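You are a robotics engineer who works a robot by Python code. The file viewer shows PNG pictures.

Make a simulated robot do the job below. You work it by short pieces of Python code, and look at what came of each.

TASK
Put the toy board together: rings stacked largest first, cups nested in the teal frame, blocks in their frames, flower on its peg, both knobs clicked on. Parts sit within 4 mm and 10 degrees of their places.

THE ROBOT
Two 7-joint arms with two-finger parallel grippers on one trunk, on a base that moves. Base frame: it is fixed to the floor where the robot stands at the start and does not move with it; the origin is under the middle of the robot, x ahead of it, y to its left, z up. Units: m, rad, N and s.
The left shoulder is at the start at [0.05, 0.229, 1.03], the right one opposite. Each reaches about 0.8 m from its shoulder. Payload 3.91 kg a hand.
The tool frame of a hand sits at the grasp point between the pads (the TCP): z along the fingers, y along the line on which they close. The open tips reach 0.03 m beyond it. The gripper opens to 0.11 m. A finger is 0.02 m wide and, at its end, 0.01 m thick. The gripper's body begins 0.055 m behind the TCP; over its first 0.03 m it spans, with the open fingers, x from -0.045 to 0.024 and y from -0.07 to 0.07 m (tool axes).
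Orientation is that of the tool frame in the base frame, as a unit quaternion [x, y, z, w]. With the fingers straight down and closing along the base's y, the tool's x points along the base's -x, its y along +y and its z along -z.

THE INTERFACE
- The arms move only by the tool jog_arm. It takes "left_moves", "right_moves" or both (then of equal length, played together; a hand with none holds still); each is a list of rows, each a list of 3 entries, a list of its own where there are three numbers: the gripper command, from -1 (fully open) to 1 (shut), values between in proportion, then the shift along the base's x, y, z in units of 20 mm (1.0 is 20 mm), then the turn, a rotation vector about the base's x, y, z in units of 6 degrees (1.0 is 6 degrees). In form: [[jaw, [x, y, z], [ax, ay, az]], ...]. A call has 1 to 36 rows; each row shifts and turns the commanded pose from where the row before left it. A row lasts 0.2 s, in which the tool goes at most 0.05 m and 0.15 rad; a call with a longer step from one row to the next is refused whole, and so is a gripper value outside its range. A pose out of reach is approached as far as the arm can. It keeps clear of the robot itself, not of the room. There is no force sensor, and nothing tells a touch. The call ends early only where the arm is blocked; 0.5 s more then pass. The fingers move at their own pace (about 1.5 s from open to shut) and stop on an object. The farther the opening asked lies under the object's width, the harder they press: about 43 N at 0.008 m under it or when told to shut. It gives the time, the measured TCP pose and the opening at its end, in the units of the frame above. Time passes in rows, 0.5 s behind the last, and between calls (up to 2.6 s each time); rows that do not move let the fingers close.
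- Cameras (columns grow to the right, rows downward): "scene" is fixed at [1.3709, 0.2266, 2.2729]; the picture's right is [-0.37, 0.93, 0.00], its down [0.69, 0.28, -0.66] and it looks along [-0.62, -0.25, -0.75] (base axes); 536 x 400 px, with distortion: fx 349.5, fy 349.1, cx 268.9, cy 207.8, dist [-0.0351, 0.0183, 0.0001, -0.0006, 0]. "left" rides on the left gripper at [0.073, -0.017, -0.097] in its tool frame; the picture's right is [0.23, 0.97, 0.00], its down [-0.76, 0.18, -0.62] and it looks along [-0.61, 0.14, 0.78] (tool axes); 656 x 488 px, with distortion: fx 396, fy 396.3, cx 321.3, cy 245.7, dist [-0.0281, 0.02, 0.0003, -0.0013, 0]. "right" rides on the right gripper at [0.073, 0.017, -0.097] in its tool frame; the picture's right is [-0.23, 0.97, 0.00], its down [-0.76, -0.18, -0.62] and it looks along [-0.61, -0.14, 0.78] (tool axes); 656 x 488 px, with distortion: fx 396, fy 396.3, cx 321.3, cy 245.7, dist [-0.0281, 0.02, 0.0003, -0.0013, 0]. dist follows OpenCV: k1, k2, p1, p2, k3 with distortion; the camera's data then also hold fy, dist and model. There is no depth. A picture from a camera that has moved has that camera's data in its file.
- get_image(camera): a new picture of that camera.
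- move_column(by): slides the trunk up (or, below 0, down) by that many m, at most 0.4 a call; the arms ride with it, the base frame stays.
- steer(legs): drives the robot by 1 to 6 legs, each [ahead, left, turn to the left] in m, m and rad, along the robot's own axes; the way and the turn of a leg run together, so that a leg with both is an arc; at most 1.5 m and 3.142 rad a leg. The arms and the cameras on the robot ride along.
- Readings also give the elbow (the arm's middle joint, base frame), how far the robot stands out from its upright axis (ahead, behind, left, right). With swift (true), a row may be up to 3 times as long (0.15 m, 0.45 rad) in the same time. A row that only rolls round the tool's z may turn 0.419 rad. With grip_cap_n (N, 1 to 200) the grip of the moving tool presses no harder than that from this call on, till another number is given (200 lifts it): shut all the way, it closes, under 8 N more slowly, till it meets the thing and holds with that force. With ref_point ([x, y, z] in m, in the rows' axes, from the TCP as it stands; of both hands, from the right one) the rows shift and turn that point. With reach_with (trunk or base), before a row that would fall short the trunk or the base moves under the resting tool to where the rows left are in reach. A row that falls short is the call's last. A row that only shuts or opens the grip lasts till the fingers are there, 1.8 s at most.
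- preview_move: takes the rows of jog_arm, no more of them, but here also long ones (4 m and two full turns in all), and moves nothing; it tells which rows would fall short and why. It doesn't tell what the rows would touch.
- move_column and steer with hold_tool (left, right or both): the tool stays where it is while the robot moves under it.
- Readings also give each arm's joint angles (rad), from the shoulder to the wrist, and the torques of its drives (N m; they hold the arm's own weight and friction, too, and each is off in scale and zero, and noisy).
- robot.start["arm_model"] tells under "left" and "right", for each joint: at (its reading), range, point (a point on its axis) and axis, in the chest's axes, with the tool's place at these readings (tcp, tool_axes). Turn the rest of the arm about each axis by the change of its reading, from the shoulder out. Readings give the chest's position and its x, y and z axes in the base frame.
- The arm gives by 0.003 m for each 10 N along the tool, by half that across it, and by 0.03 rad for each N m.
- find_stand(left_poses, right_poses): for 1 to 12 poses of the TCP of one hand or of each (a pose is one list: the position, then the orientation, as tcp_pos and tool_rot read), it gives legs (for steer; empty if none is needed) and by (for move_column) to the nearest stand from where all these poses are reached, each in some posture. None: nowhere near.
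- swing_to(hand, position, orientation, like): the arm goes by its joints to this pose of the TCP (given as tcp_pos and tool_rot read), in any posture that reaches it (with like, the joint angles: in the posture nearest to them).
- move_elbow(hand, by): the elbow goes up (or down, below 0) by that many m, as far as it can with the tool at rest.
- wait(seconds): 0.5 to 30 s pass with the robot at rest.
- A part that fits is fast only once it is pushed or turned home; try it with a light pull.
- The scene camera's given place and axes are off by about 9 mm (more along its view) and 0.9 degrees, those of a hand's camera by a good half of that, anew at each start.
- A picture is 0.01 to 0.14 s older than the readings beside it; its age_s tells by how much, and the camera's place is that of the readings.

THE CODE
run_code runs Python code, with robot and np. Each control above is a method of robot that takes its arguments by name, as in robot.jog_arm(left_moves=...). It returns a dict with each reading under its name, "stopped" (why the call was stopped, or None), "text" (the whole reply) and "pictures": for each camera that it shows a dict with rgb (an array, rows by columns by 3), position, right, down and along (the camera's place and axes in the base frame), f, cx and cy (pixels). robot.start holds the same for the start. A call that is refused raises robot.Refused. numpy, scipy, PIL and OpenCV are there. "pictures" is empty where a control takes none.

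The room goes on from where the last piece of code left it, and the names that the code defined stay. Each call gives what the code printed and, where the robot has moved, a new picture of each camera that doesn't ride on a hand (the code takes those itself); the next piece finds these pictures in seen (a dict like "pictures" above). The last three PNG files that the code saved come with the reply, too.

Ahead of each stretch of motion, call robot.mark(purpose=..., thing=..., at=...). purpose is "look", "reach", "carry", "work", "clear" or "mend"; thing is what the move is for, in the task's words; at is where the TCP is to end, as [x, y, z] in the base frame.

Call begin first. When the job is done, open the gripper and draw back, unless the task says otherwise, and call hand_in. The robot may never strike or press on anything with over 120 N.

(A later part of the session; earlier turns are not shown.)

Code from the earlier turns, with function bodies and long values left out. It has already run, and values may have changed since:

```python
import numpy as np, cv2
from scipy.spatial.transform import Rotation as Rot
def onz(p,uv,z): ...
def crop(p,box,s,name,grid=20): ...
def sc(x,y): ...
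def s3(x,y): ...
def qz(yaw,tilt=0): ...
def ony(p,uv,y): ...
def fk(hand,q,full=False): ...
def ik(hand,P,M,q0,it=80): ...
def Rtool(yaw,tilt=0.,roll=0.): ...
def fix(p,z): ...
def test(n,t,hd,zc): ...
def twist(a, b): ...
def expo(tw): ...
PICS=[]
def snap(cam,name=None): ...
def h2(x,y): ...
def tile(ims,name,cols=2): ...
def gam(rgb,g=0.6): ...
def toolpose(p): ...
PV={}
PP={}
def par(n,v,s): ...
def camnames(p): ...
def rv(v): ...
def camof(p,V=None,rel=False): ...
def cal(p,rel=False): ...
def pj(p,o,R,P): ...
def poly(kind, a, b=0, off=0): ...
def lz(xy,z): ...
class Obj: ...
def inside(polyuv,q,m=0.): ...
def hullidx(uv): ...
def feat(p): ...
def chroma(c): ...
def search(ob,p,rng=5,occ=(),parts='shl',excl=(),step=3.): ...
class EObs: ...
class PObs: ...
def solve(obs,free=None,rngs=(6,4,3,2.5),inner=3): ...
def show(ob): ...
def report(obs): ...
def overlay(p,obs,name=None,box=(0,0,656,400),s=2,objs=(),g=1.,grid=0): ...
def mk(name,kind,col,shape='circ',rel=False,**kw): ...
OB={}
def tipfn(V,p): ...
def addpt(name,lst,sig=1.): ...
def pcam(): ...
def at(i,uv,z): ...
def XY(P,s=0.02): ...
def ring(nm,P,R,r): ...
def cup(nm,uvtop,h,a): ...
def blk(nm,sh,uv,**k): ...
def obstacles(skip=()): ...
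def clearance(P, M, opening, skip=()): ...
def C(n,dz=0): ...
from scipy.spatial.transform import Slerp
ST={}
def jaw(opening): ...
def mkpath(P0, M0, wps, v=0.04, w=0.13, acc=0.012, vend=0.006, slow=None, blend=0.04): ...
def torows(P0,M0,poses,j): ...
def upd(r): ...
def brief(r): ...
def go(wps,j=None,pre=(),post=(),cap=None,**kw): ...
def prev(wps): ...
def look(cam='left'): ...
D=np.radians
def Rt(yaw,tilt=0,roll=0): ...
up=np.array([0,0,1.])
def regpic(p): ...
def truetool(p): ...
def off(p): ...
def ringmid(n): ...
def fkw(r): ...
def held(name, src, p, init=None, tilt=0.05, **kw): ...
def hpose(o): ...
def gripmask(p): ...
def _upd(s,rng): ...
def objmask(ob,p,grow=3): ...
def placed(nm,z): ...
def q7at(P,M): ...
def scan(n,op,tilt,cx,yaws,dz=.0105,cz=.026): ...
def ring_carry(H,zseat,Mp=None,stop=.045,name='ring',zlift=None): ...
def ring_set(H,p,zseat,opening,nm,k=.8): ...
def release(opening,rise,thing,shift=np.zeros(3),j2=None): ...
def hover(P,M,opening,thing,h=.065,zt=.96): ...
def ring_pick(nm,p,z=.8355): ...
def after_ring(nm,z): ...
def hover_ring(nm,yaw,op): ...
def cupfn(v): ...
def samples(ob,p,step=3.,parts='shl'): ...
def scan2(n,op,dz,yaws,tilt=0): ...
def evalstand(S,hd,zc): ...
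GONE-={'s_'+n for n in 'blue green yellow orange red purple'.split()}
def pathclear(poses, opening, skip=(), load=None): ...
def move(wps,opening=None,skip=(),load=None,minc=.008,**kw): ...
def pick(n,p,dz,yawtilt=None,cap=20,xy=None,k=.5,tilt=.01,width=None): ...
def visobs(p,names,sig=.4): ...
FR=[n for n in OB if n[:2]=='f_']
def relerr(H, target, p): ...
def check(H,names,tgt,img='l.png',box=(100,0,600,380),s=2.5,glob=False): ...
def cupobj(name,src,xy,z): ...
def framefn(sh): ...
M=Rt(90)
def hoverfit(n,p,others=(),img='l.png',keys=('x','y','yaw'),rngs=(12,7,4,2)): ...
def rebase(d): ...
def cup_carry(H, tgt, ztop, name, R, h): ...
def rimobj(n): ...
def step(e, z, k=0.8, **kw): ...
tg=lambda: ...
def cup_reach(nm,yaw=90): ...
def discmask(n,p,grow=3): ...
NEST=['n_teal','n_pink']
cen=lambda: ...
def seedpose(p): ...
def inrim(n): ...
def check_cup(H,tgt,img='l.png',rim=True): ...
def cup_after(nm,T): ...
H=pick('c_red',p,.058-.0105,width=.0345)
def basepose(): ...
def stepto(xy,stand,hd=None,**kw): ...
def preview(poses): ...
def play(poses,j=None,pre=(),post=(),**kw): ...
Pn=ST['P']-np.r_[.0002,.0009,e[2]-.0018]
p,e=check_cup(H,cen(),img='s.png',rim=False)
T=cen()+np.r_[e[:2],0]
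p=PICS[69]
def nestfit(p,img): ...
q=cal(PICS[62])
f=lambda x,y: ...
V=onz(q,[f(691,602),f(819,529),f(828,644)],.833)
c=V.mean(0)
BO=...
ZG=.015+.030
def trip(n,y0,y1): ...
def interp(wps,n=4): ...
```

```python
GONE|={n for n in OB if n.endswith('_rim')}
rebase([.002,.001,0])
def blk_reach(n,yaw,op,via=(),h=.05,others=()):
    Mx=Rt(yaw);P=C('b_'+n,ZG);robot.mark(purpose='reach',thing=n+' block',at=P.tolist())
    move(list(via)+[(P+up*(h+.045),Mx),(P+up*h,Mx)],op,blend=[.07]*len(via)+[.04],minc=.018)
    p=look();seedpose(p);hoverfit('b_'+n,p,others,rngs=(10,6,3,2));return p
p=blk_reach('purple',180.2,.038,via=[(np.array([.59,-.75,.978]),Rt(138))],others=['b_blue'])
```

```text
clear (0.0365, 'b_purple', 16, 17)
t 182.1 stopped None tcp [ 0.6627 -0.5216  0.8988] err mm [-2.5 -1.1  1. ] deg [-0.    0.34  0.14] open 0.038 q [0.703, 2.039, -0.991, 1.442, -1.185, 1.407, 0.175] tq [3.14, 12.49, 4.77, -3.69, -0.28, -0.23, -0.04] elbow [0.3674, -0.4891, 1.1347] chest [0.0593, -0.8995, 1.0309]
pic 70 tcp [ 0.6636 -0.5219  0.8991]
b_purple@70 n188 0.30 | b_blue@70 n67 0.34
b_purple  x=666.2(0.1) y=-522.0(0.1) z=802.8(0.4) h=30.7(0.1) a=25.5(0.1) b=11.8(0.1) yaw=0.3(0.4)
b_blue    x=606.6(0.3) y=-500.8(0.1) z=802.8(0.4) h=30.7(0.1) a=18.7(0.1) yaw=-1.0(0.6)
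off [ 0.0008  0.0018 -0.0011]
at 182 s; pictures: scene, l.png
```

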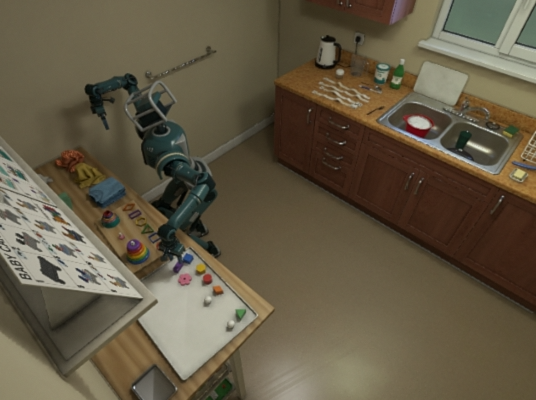

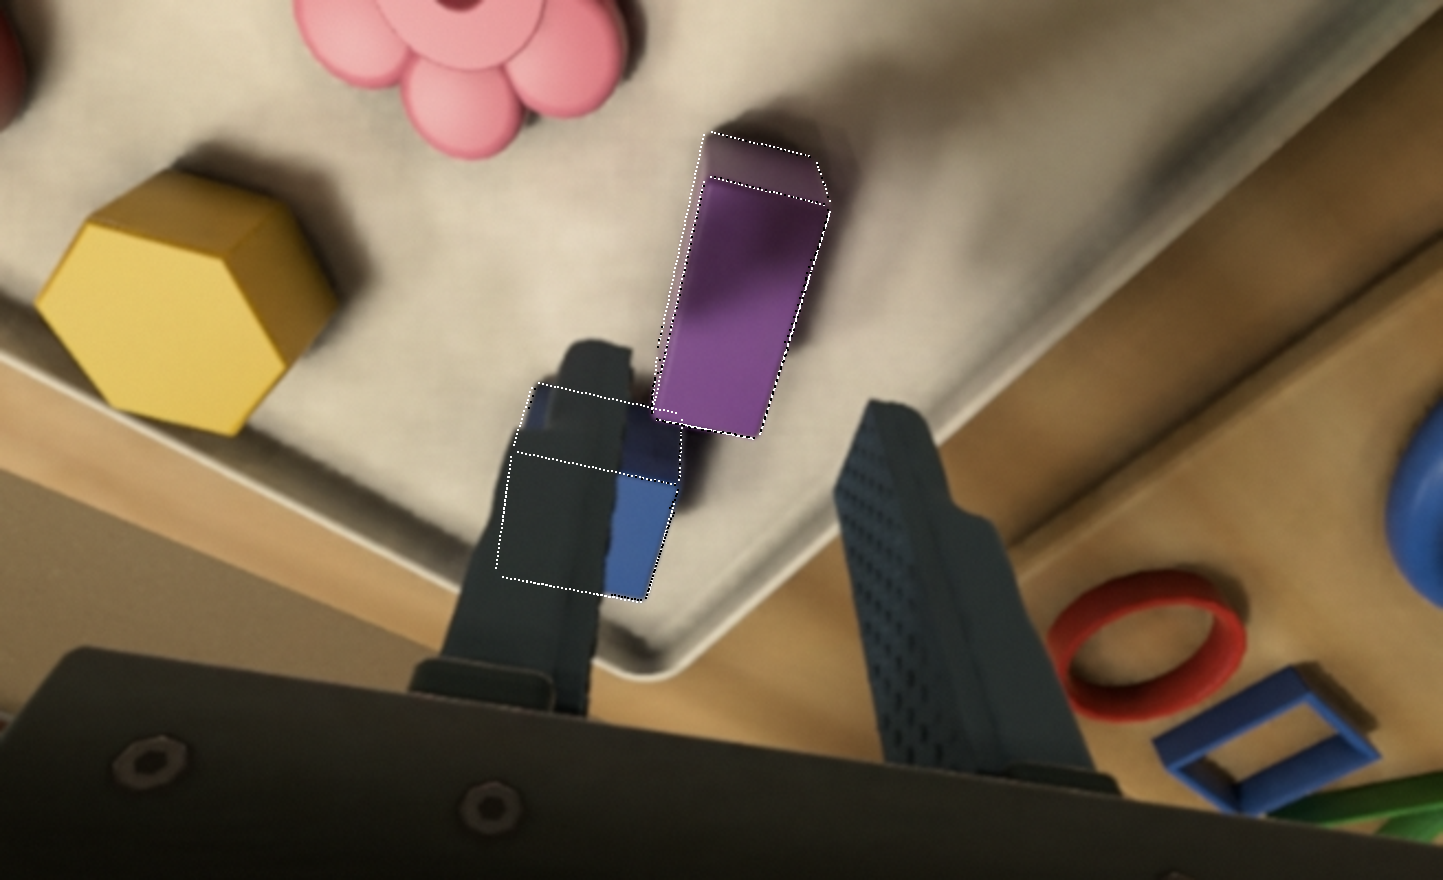

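```python
SYM=dict(purple=180,blue=90,yellow=60,orange=180,green=120,red=1e-9)
def yawerr(H,n,Mt):
    if n=='red': return 0.
    b,Rb=hpose(H);R=Mt@Rb;d=np.degrees(np.arctan2(R[1,0],R[0,0])-PV['f_%s.yaw'%n]);s=SYM[n];return (d+s/2)%s-s/2
def toolyaw(Mx): return np.degrees(np.arctan2(-Mx[1,0],-Mx[0,0]))
def blk_check(H,n,img='l.png',refs=None,box=(130,0,560,340),s=3):
    p=look();seedpose(p);ho=[EObs(H,p,.5)];solve(ho,free=lambda m:m.startswith(H.name),rngs=(3,2),inner=2)
    p['xm']=objmask(H,p)
    for m in PLACED: 
        if len(samples(OB[m],p,50,'')[1]): p['xm']=p['xm']|objmask(OB[m],p)
    new=visobs(p,refs or [f for f in FR if f!='f_teal']+['peg'],.6)
    for o in new:
        if o.ob.name=='f_'+n: o.sig=.3
    solve(new,free=lambda m:m.startswith('p%d_'%p['id']),rngs=(5,3,2))
    report(ho+new);e=relerr(H,C('f_'+n),p);ye=yawerr(H,n,truetool(p)[1])
    print('part - place, mm',(e*1000).round(1),'yaw %.1f'%ye,'off',(off(p)*1000).round(1),'dpose',(np.array([PV[m] for m in camnames(p)[6:9]])*1000).round(1))
    overlay(p,new+ho,img,box=box,s=s);return p,e,ye
PLACED=[]
def blk_carry(H,n,yaw,via=(),R=.03,bias=np.zeros(3)):
    M1=Rt(yaw);M1=Rt(yaw-yawerr(H,n,M1));b,Rb=hpose(H);Pc=C('f_'+n)-M1@b+bias
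    robot.mark(purpose='carry',thing=n+' block',at=Pc.tolist())
    move([(np.r_[ST['P'][:2],.915],ST['M'])]+list(via)+[(Pc+up*.065,M1),(Pc+up*.022,M1)],load=(R,b[2]-.031,b[2]),blend=[.04]+[.08]*len(via)+[.025],slow=(.02,.012),minc=.006)
    return blk_check(H,n)
H=pick('b_purple',p,.0157,width=.0236,tilt=.004)
p,e,ye=blk_carry(H,'purple',153.1,R=.022)
```

```text
clear (0.0121, 'flower0', 4, 5)
t 184.8 stopped None tcp [ 0.667  -0.5214  0.8482] err mm [ 0.4 -0.3  0.9] deg [-0.    0.34  0.14] open 0.0231 q [0.716, 1.983, -1.11, 1.44, -1.204, 1.288, 0.176] tq [2.61, 12.04, 4.53, -3.8, -0.29, -0.24, -0.05] elbow [0.3825, -0.4898, 1.1154] chest [0.0585, -0.9002, 1.0298]
pic 71 tcp [ 0.6664 -0.5199  0.8466]
hb_purple x=2.4(0.2) y=-0.3(0.2) z=-45.0(0.4) h=30.7(0.1) a=25.5(0.1) b=11.8(0.1) yaw=180.6(0.3) rx=-0.1(0.2) ry=0.3(0.2)
hb_purple@71 n107 0.31
clear (0.0098, 'f_purple', 16, 17)
t 188.9 stopped None tcp [ 0.462  -0.9215  0.8811] err mm [0.9 0.7 1.3] deg [0.17 0.2  0.02] open 0.0231 q [-0.496, 2.288, 0.494, 2.328, -1.159, 1.079, 1.215] tq [9.33, 5.45, 2.84, -3.66, -0.33, -0.23, -0.04] elbow [0.477, -0.6532, 1.2071] chest [0.0585, -0.9002, 1.0295]
pic 72 tcp [ 0.4623 -0.922   0.8825]
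hb_purple@72 n107 0.14 | f_green@72 n91 0.56 | f_yellow@72 n250 0.67 | f_purple@72 n86 0.32 | f_orange@72 n194 0.45
part - place, mm [ 2.8  0.6 23.6] yaw -0.3 off [-2.6 -0.8 -1. ] dpose [ 0.3  1.1 -1.7]
at 189 s; pictures: scene, r.png, l.png
```

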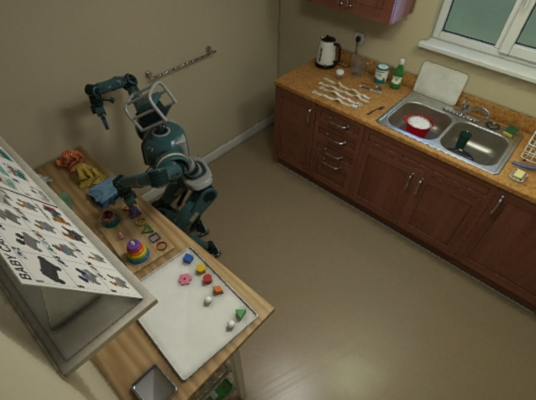

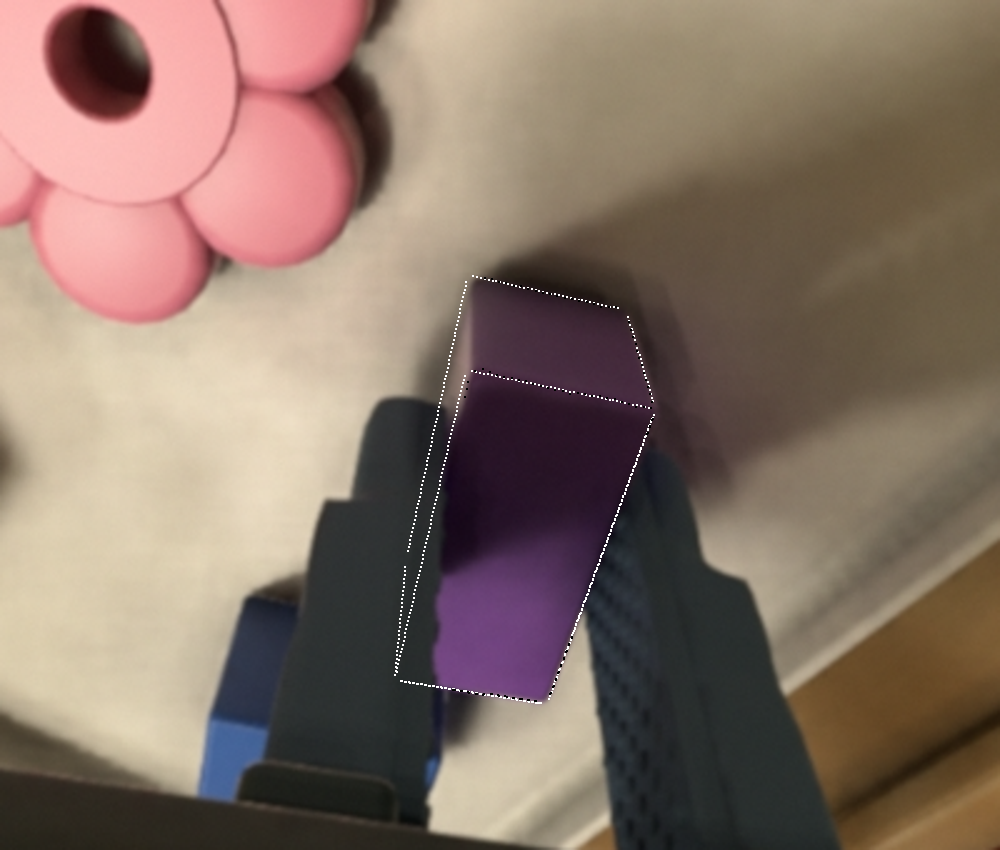

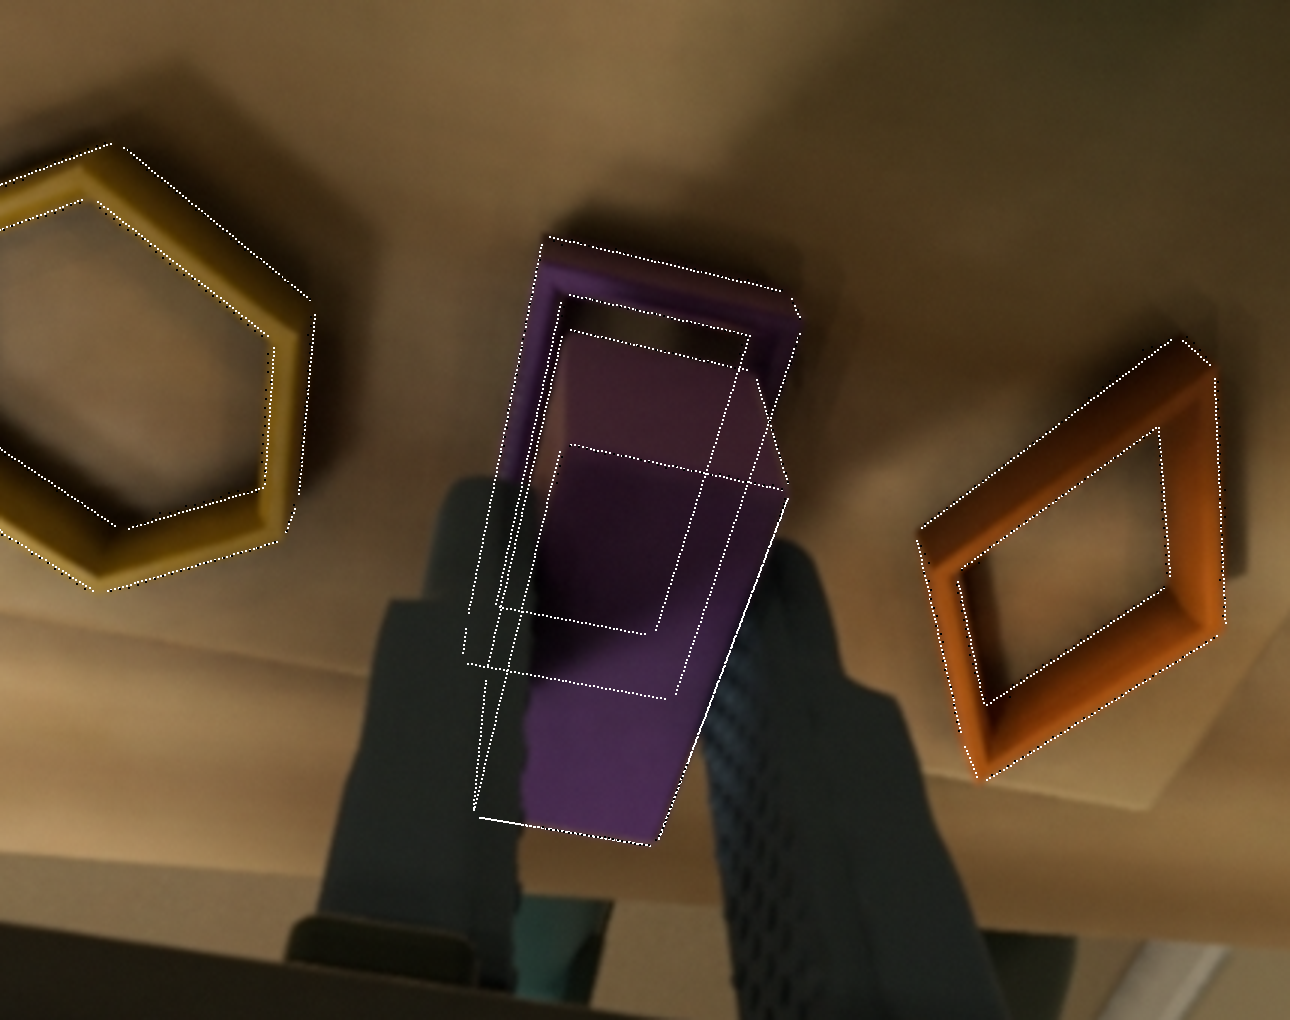

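```python
def blk_insert(H,n,e,ye,zend=.0015,k=.9):
    Mp=rv([0,0,-D(ye)])@ST['M'] if abs(ye)>.7 else ST['M']
    Pn=ST['P']-np.r_[e[:2]*k,e[2]-zend]
    go([(Pn+up*(.016-zend),Mp),(Pn,Mp)],v=.006,vend=.003,blend=.001)
    return blk_check(H,n,img='r.png')
def blk_after(H,n,p0):
    T,Mt=truetool(p0);b,Rb=hpose(H);X=T+Mt@b;R=Mt@Rb
    p=look();seedpose(p);src=OB['b_'+n];o=Obj('p_'+n,'custom',dict(src.names),src.col,src.shape);o.fn=src.fn
    o.names.update(x=par(o.name+'.x',X[0],.002),y=par(o.name+'.y',X[1],.002),z='zb',yaw=par(o.name+'.yaw',np.arctan2(R[1,0],R[0,0]),.05));OB[o.name]=o;PLACED.append(o.name)
    p['xm']=np.zeros((488,656),bool)
    for m in PLACED:
        if len(samples(OB[m],p,50,'')[1]): p['xm']=p['xm']|objmask(OB[m],p)
    new=visobs(p,[f for f in FR if f!='f_teal']+['peg'],.5);solve(new,free=lambda m:m.startswith('p%d_'%p['id']),rngs=(4,3,2))
    t=[EObs(o,p,.4,parts='l',nomask=True)];solve(t,free=lambda m:m.startswith(o.name),rngs=(4,2,2));report(new+t)
    s=SYM[n];print(n,'from its place, mm',((C(o.name)-C('f_'+n))*1000).round(1),'yaw',0 if n=='red' else round((np.degrees(PV[o.name+'.yaw']-PV['f_%s.yaw'%n])+s/2)%s-s/2,1))
    overlay(p,new+t,'l.png',box=(60,0,620,340),s=2.4);return p
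p,e,ye=blk_insert(H,'purple',e,ye)
```

```text
t 190.0 stopped None tcp [ 0.459  -0.9225  0.8596] err mm [0.4 0.3 1.9] deg [0.19 0.31 0.02] open 0.0231 q [-0.553, 2.313, 0.471, 2.342, -1.223, 1.011, 1.258] tq [7.78, 4.84, 2.09, -3.53, -0.29, -0.27, -0.09] elbow [0.4852, -0.6668, 1.2051] chest [0.0584, -0.9002, 1.0296]
pic 73 tcp [ 0.459  -0.9216  0.8591]
hb_purple@73 n88 0.24 | f_green@73 n37 0.29 | f_yellow@73 n284 0.93 | f_purple@73 n72 0.35 | f_orange@73 n209 0.44
part - place, mm [-0.6 -0.   1.4] yaw -0.7 off [-2.1 -0.9 -1.8] dpose [0.7 0.2 0.3]
at 190 s; pictures: scene, r.png
```

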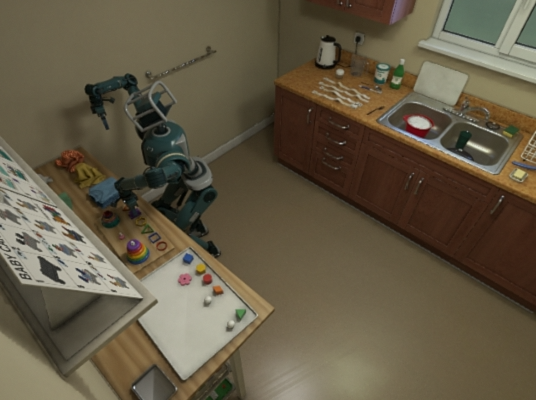

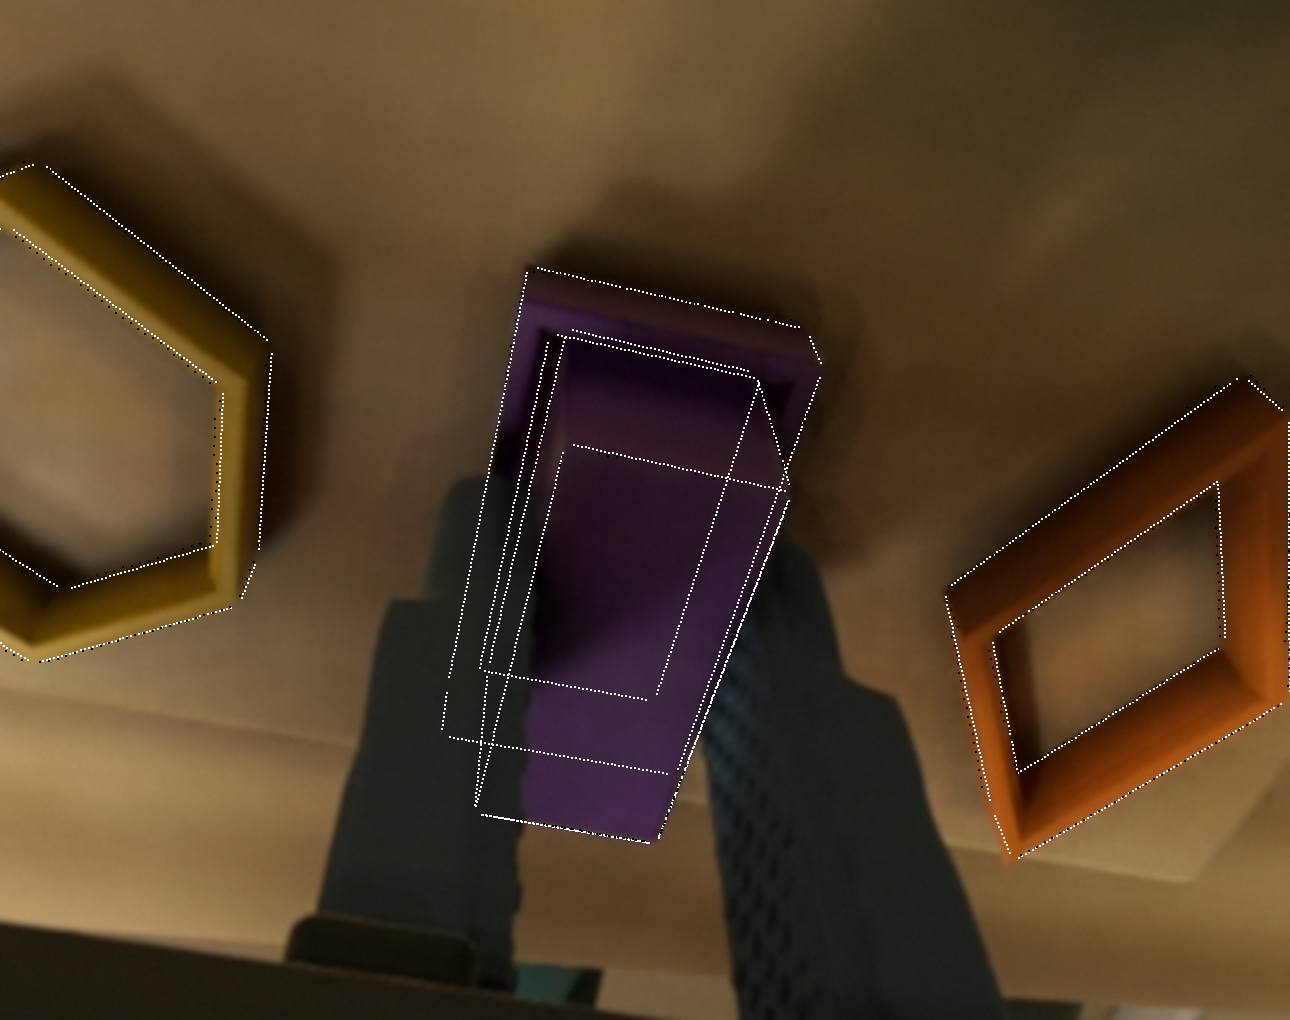

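```python
p0=p
release(.036,.05,'purple block')
p=blk_after(H,'purple',p0);import shutil;shutil.copy('l.png','r.png')
print(preview(interp(trip('blue',88.5,63.1))))
p=blk_reach('blue',88.8,.052,others=['b_yellow'])
```

```text
t 191.5 stopped None tcp [ 0.4583 -0.9222  0.9087] err mm [-0.3  0.6  1. ] deg [0.05 0.22 0.02] open 0.0361 q [-0.429, 2.278, 0.538, 2.313, -1.075, 1.157, 1.185] tq [7.89, 5.66, 2.98, -4.75, -0.29, -0.24, -0.06] elbow [0.4682, -0.6423, 1.2102] chest [0.06, -0.9, 1.0264]
pic 74 tcp [ 0.4594 -0.9221  0.9085]
f_green@74 n131 0.28 | f_yellow@74 n236 0.51 | f_purple@74 n67 0.24 | f_orange@74 n183 0.30 | p_purple@74 n90 0.47
purple from its place, mm [-1.3 -0.3  0. ] yaw -0.8
True
clear (0.0351, 'b_blue', 14, 15)
t 195.4 stopped None tcp [ 0.6067 -0.5006  0.8977] err mm [ 0.1  0.2 -0.1] deg [ 0.16 -0.   -0.1 ] open 0.052 q [0.942, 2.194, -1.197, 1.635, -1.229, 1.4, -1.424] tq [0.24, 9.12, 4.88, -3.53, -0.28, -0.27, -0.05] elbow [0.3127, -0.4724, 1.1313] chest [0.0599, -0.8997, 1.0286]
pic 75 tcp [ 0.6057 -0.5006  0.8966]
b_blue@75 n214 0.16 | b_yellow@75 n75 0.24
b_blue    x=606.7(0.1) y=-499.3(0.1) z=802.8(0.4) h=30.7(0.1) a=18.7(0.1) yaw=-1.8(0.5)
b_yellow  x=636.6(0.2) y=-410.3(0.2) z=802.8(0.4) h=30.7(0.1) a=20.7(0.1) yaw=26.7(1.1)
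off [-0.001   0.0004  0.0007]
at 195 s; pictures: scene, r.png, l.png
```

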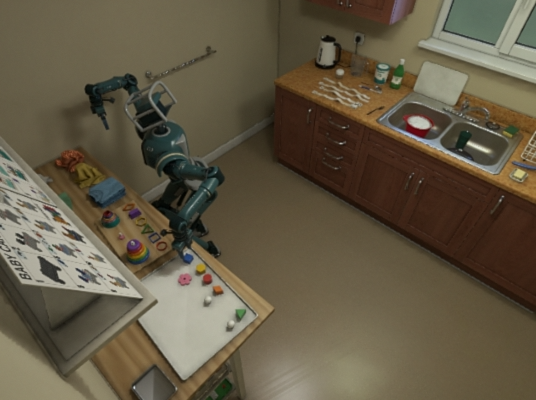

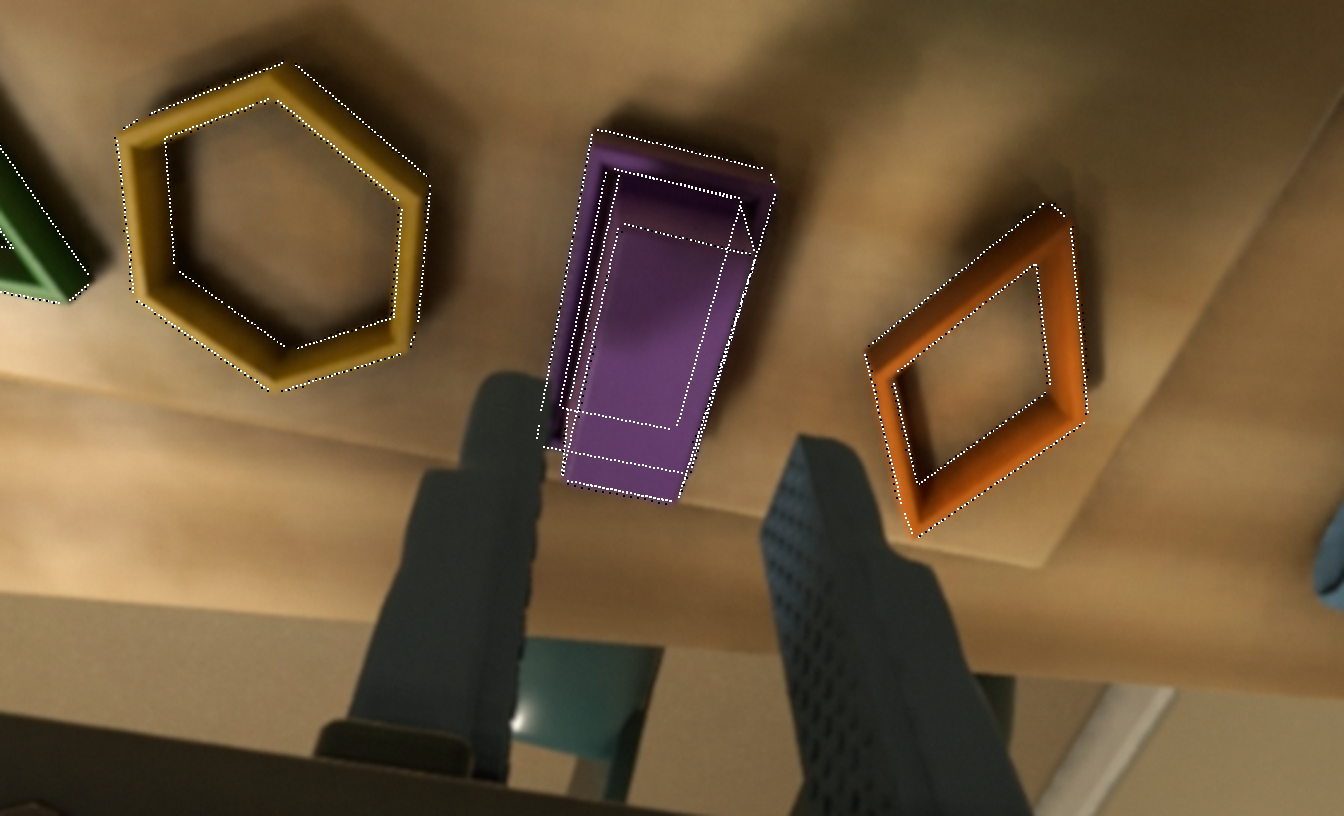

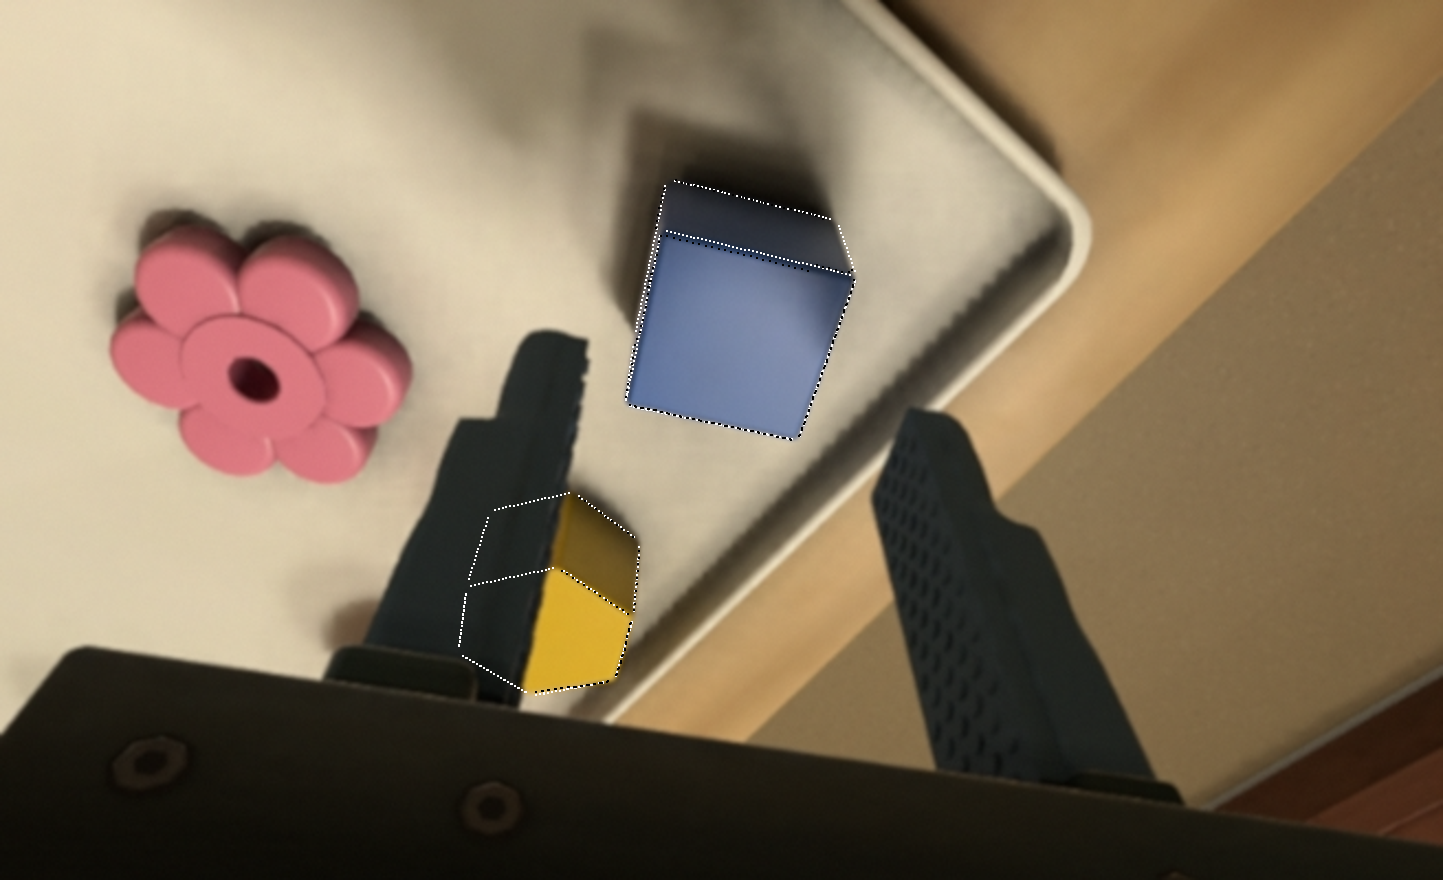

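```python
H=pick('b_blue',p,.0157,yawtilt=Rt(88.3),width=.0374,tilt=.004)
p,e,ye=blk_carry(H,'blue',63.1,R=.027,bias=np.array([-.0012,0,0]))
```

```text
clear (0.0162, 'rim', 4, 5)
t 198.0 stopped None tcp [ 0.6051 -0.4976  0.8482] err mm [-1.1  1.5  0.1] deg [ 0.08  0.08 -0.08] open 0.0374 q [0.972, 2.159, -1.337, 1.649, -1.264, 1.281, -1.429] tq [0.36, 8.98, 4.46, -3.55, -0.25, -0.22, -0.11] elbow [0.3178, -0.4657, 1.1196] chest [0.0588, -0.8988, 1.029]
pic 76 tcp [ 0.6056 -0.4976  0.8487]
hb_blue   x=-1.3(0.2) y=-0.2(0.2) z=-47.0(0.4) h=30.7(0.1) a=18.7(0.1) yaw=-90.0(0.4) rx=-0.0(0.2) ry=-0.1(0.2)
hb_blue@76 n162 0.24
clear (0.0098, 'f_blue', 11, 12)
t 201.0 stopped None tcp [ 0.5544 -0.7266  0.8818] err mm [-1.3 -0.   0.1] deg [0.2  0.12 0.12] open 0.0374 q [0.796, 1.967, -0.824, 2.187, -1.34, 1.428, -1.035] tq [3.42, 7.58, 4.25, -2.64, -0.3, -0.22, -0.08] elbow [0.3773, -0.4867, 1.1118] chest [0.0588, -0.8988, 1.0292]
pic 77 tcp [ 0.5554 -0.7275  0.8833]
hb_blue@77 n159 0.14 | f_red@77 n64 0.35 | f_blue@77 n112 0.87 | f_green@77 n87 1.03
part - place, mm [-1.7 -1.  23.1] yaw 0.3 off [ 0.4  1.  -1.1] dpose [-1.2  0.4 -0.6]
at 201 s; pictures: scene, r.png, l.png
```

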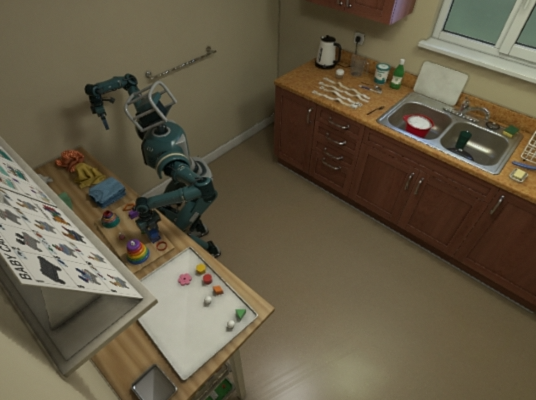

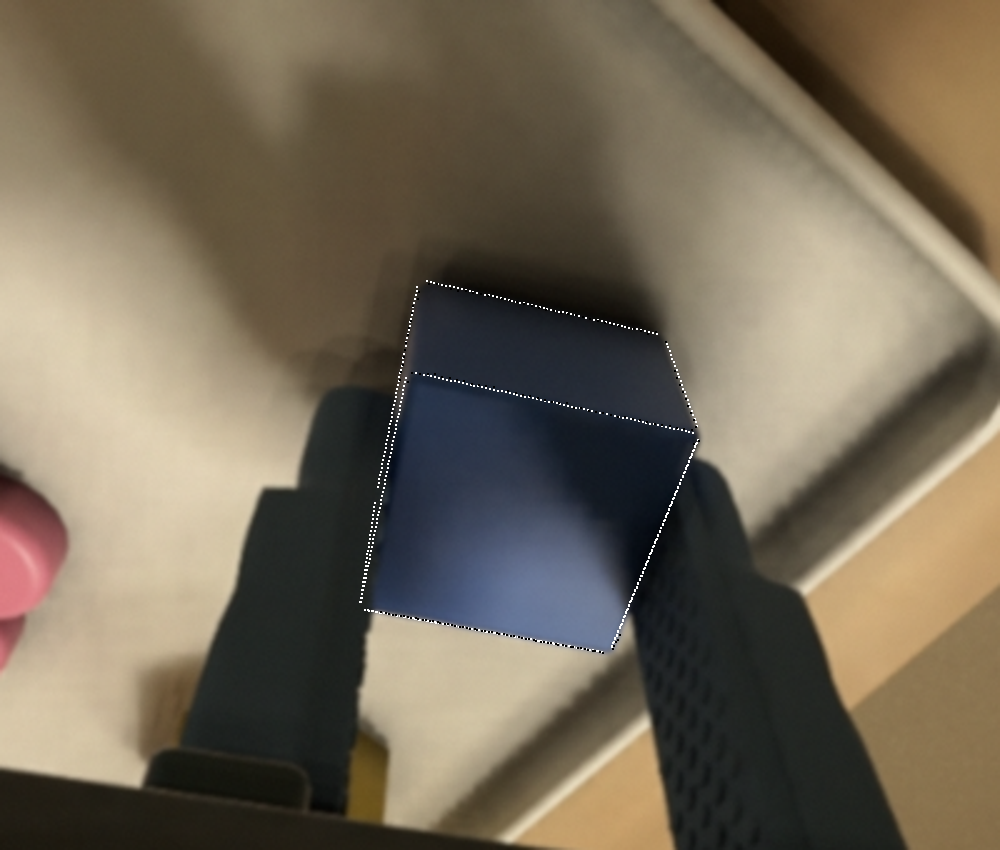

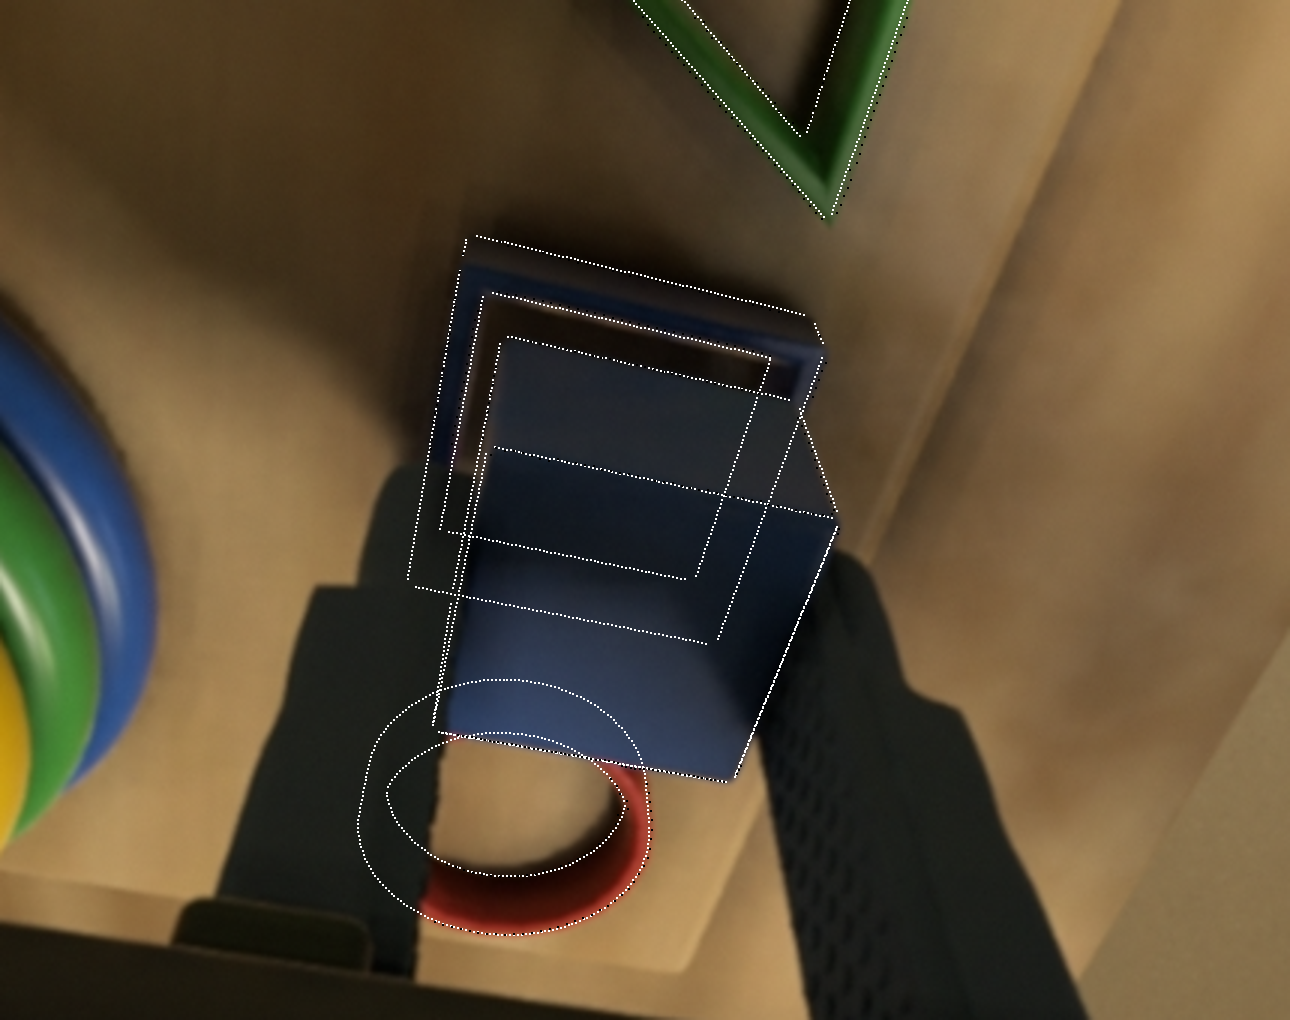

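```python
p,e,ye=blk_insert(H,'blue',e,ye,zend=.002,k=.8);assert e[2]<.004
p0=p
release(.050,.05,'blue block')
p=blk_after(H,'blue',p0);shutil.copy('l.png','s.png')
print(clearance(C('b_yellow',ZG),Rt(86.7),.056,['b_yellow']),preview(interp(trip('yellow',86.7,93.1))))
p=blk_reach('yellow',86.7,.056,others=['b_red'])
```

```text
t 202.1 stopped None tcp [ 0.5562 -0.726   0.8613] err mm [-0.8 -0.2  0.7] deg [0.2  0.12 0.12] open 0.0374 q [0.773, 1.957, -0.878, 2.19, -1.384, 1.365, -1.031] tq [3.77, 8.0, 4.54, -2.24, -0.29, -0.26, -0.06] elbow [0.3803, -0.489, 1.1092] chest [0.0589, -0.8988, 1.0292]
pic 78 tcp [ 0.5564 -0.7261  0.8616]
hb_blue@78 n133 0.25 | f_red@78 n82 0.28 | f_blue@78 n76 0.37 | f_green@78 n109 0.81
part - place, mm [-0.5 -0.7  2.4] yaw 0.7 off [ 0.2  1.3 -0.8] dpose [-0.7 -0.5 -0.2]
t 203.7 stopped None tcp [ 0.5586 -0.7272  0.9118] err mm [ 1.6 -1.4  1.2] deg [0.2  0.12 0.12] open 0.0501 q [0.824, 1.96, -0.74, 2.15, -1.288, 1.532, -1.049] tq [3.35, 7.6, 4.1, -3.19, -0.27, -0.27, -0.09] elbow [0.3789, -0.4877, 1.1061] chest [0.0595, -0.9006, 1.0276]
pic 79 tcp [ 0.5583 -0.7259  0.9119]
f_red@79 n150 0.40 | f_blue@79 n91 0.29 | f_green@79 n54 0.54 | p_blue@79 n103 0.80
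blue from its place, mm [0.3 0.2 0. ] yaw 2.3
(np.float64(0.0062), 'rim') True
clear (0.0351, 'b_yellow', 11, 12)
t 206.5 stopped None tcp [ 0.6372 -0.4109  0.9007] err mm [ 0.6 -0.6  2.9] deg [ 0.17  0.16 -0.02] open 0.0562 q [0.925, 2.073, -1.22, 1.203, -1.215, 1.473, -1.775] tq [-0.06, 9.91, 4.46, -3.76, -0.3, -0.17, -0.12] elbow [0.3466, -0.4723, 1.1153] chest [0.0599, -0.8986, 1.0281]
pic 80 tcp [ 0.6372 -0.4113  0.9005]
b_yellow@80 n193 0.33 | b_red@80 n74 0.19
b_yellow  x=637.4(0.1) y=-409.7(0.1) z=802.8(0.4) h=30.7(0.1) a=20.7(0.1) yaw=25.7(0.9)
b_red     x=675.0(0.1) y=-354.4(0.2) z=802.8(0.4) h=30.7(0.1) a=20.5(0.1)
off [-0.002   0.0014 -0.0028]
at 206 s; pictures: scene, r.png, s.png, l.png
```

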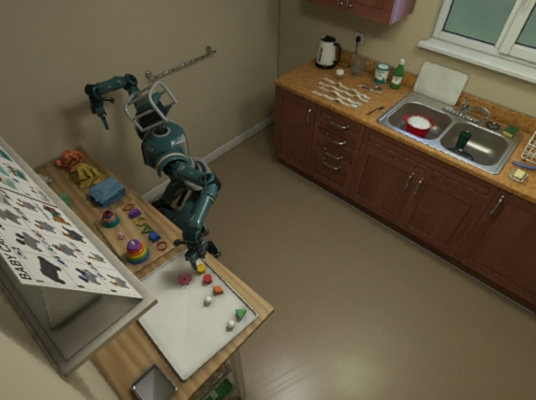

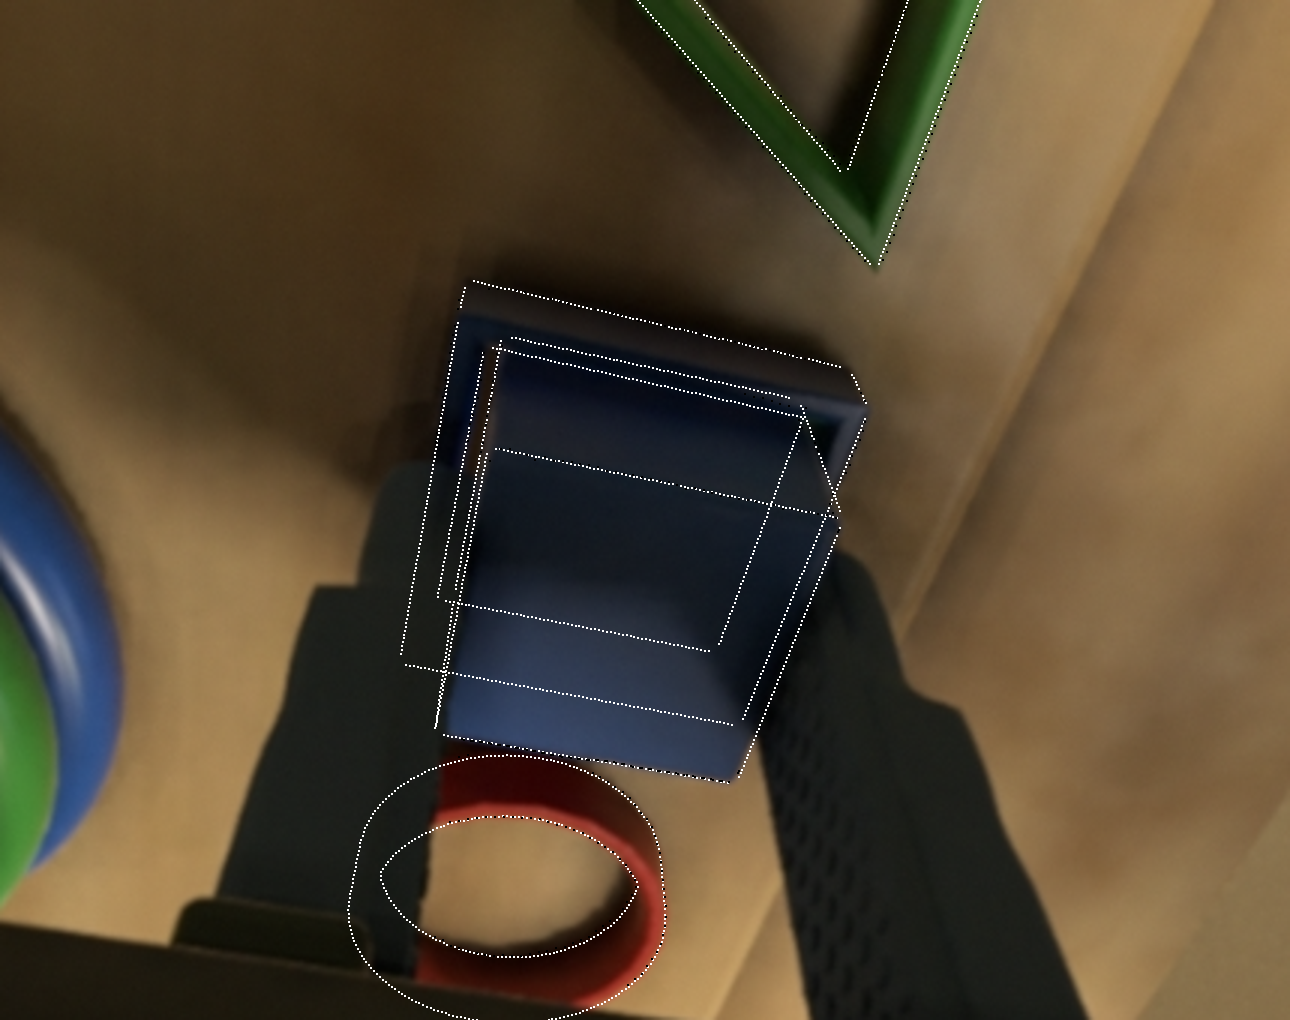

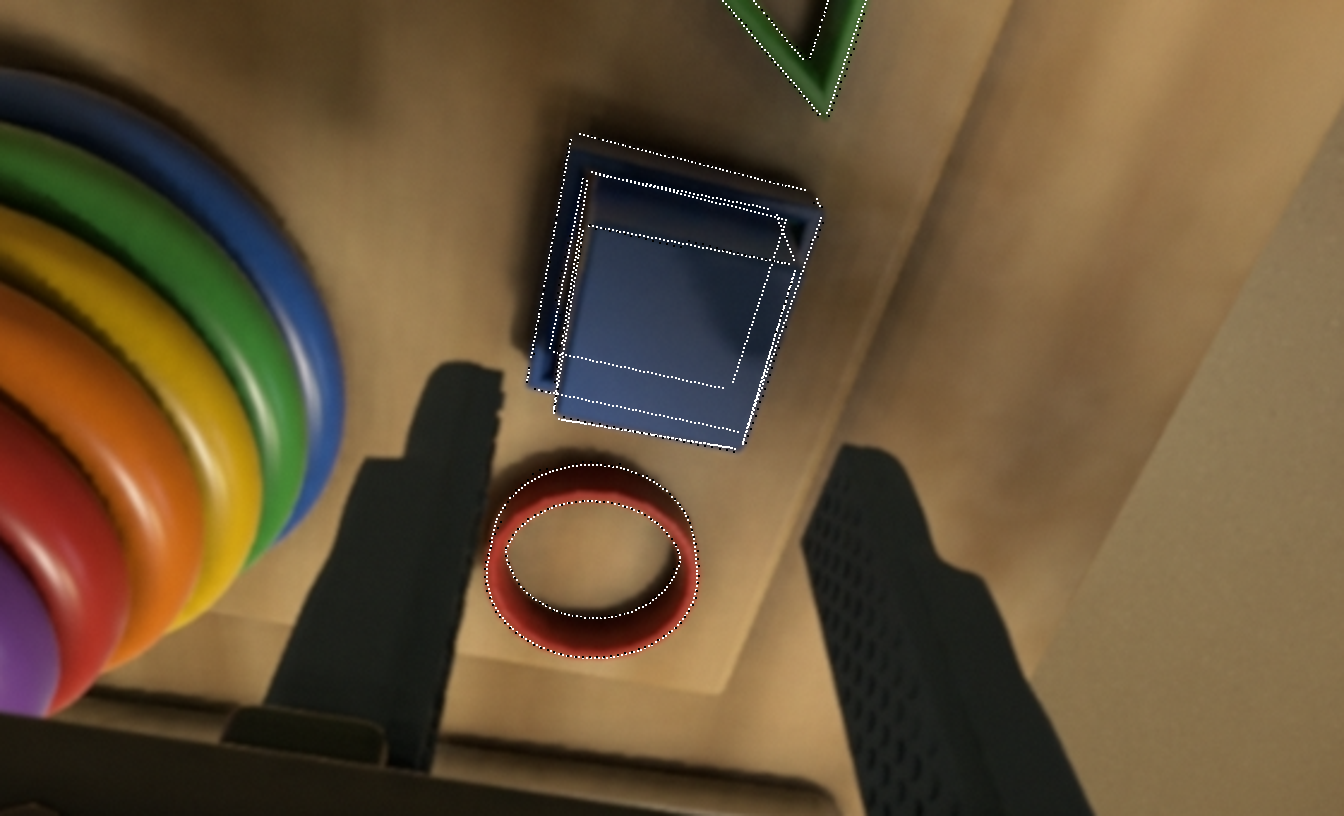

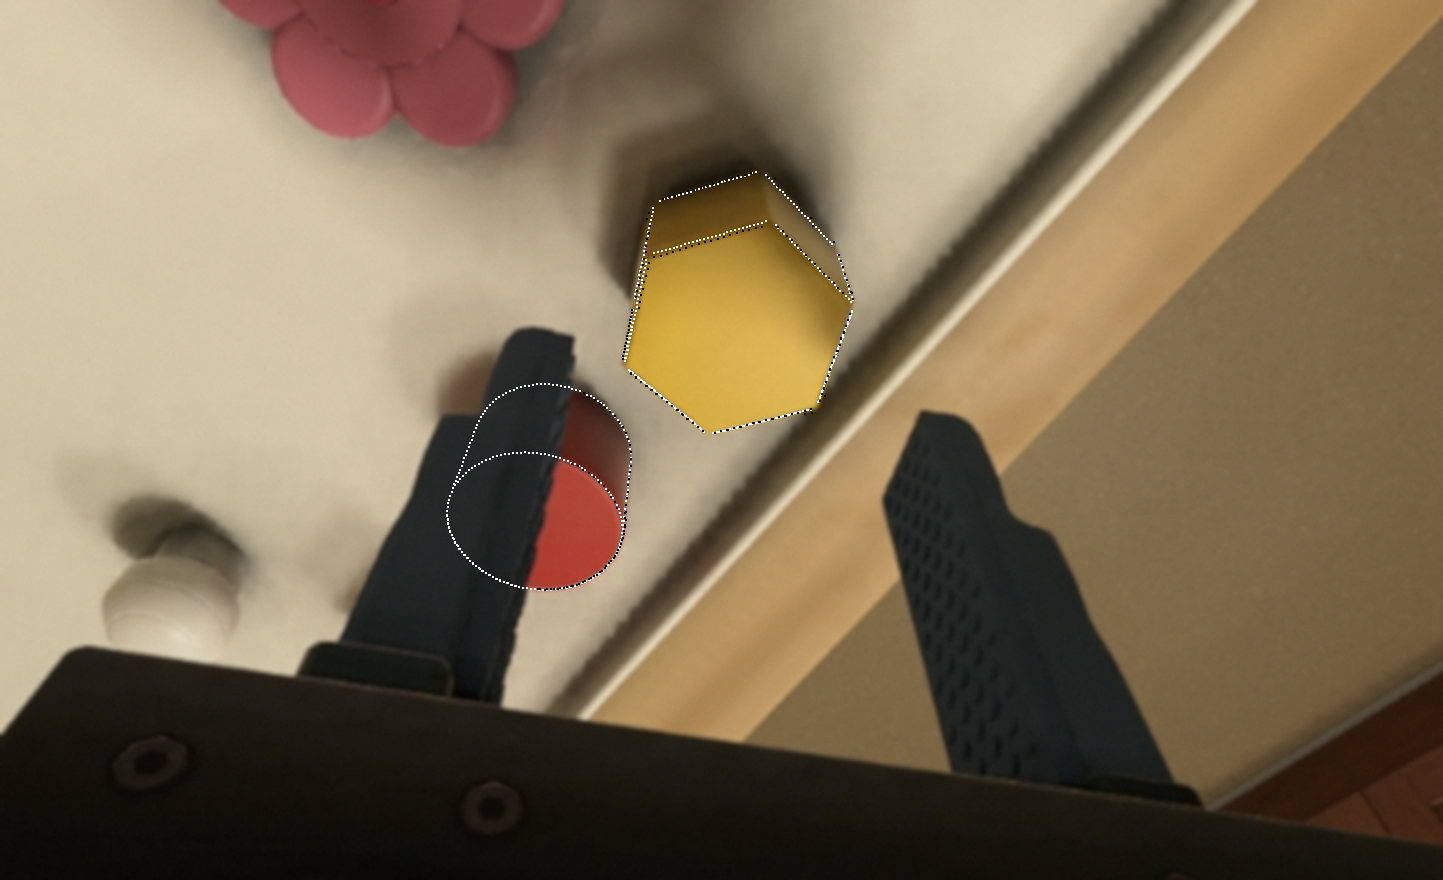

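```python
f=lambda x,y,s=2.2:((x+.5)/s-.5,(y+.5)/s-.5)
LN=[(80,[f(1247,3),f(587,712)]),(75,[f(1070,275),f(612,716)]),(0,[f(620,44,2),f(1311,222,2)]),(70,[f(0,357),f(600,662)]),(62,[f(1443,197),f(1030,523)])]
for z in (.805,.810,.815,.820,.825):
    P=np.vstack([onz(cal(PICS[i]),uv,z) for i,uv in LN])[:,:2];c=P.mean(0);u,s,vt=np.linalg.svd(P-c);print(z,((P-c)@vt[1]*1000).round(1),c,vt[0])
```

```text
0.805 [-0.1 -2.2  0.7 -0.7 -4.7 -4.5  2.6  2.9  3.   3.1] [ 0.6055 -0.3619] [0.4177 0.9086]
0.81 [ 0.  -2.   0.5 -0.9 -1.1 -1.   0.5  0.9  1.5  1.6] [ 0.6073 -0.3643] [0.4176 0.9086]
0.815 [ 0.2 -1.8  0.3 -1.1  2.4  2.6 -1.5 -1.2 -0.   0.1] [ 0.6092 -0.3668] [0.4176 0.9086]
0.82 [ 0.3 -1.6  0.  -1.2  6.   6.2 -3.6 -3.3 -1.5 -1.4] [ 0.6111 -0.3692] [0.4178 0.9085]
0.825 [ 0.4 -1.3 -0.3 -1.4  9.5  9.9 -5.6 -5.4 -3.  -2.8] [ 0.613  -0.3717] [0.4183 0.9083]
at 206 s; pictures: none, as the robot has not moved
```

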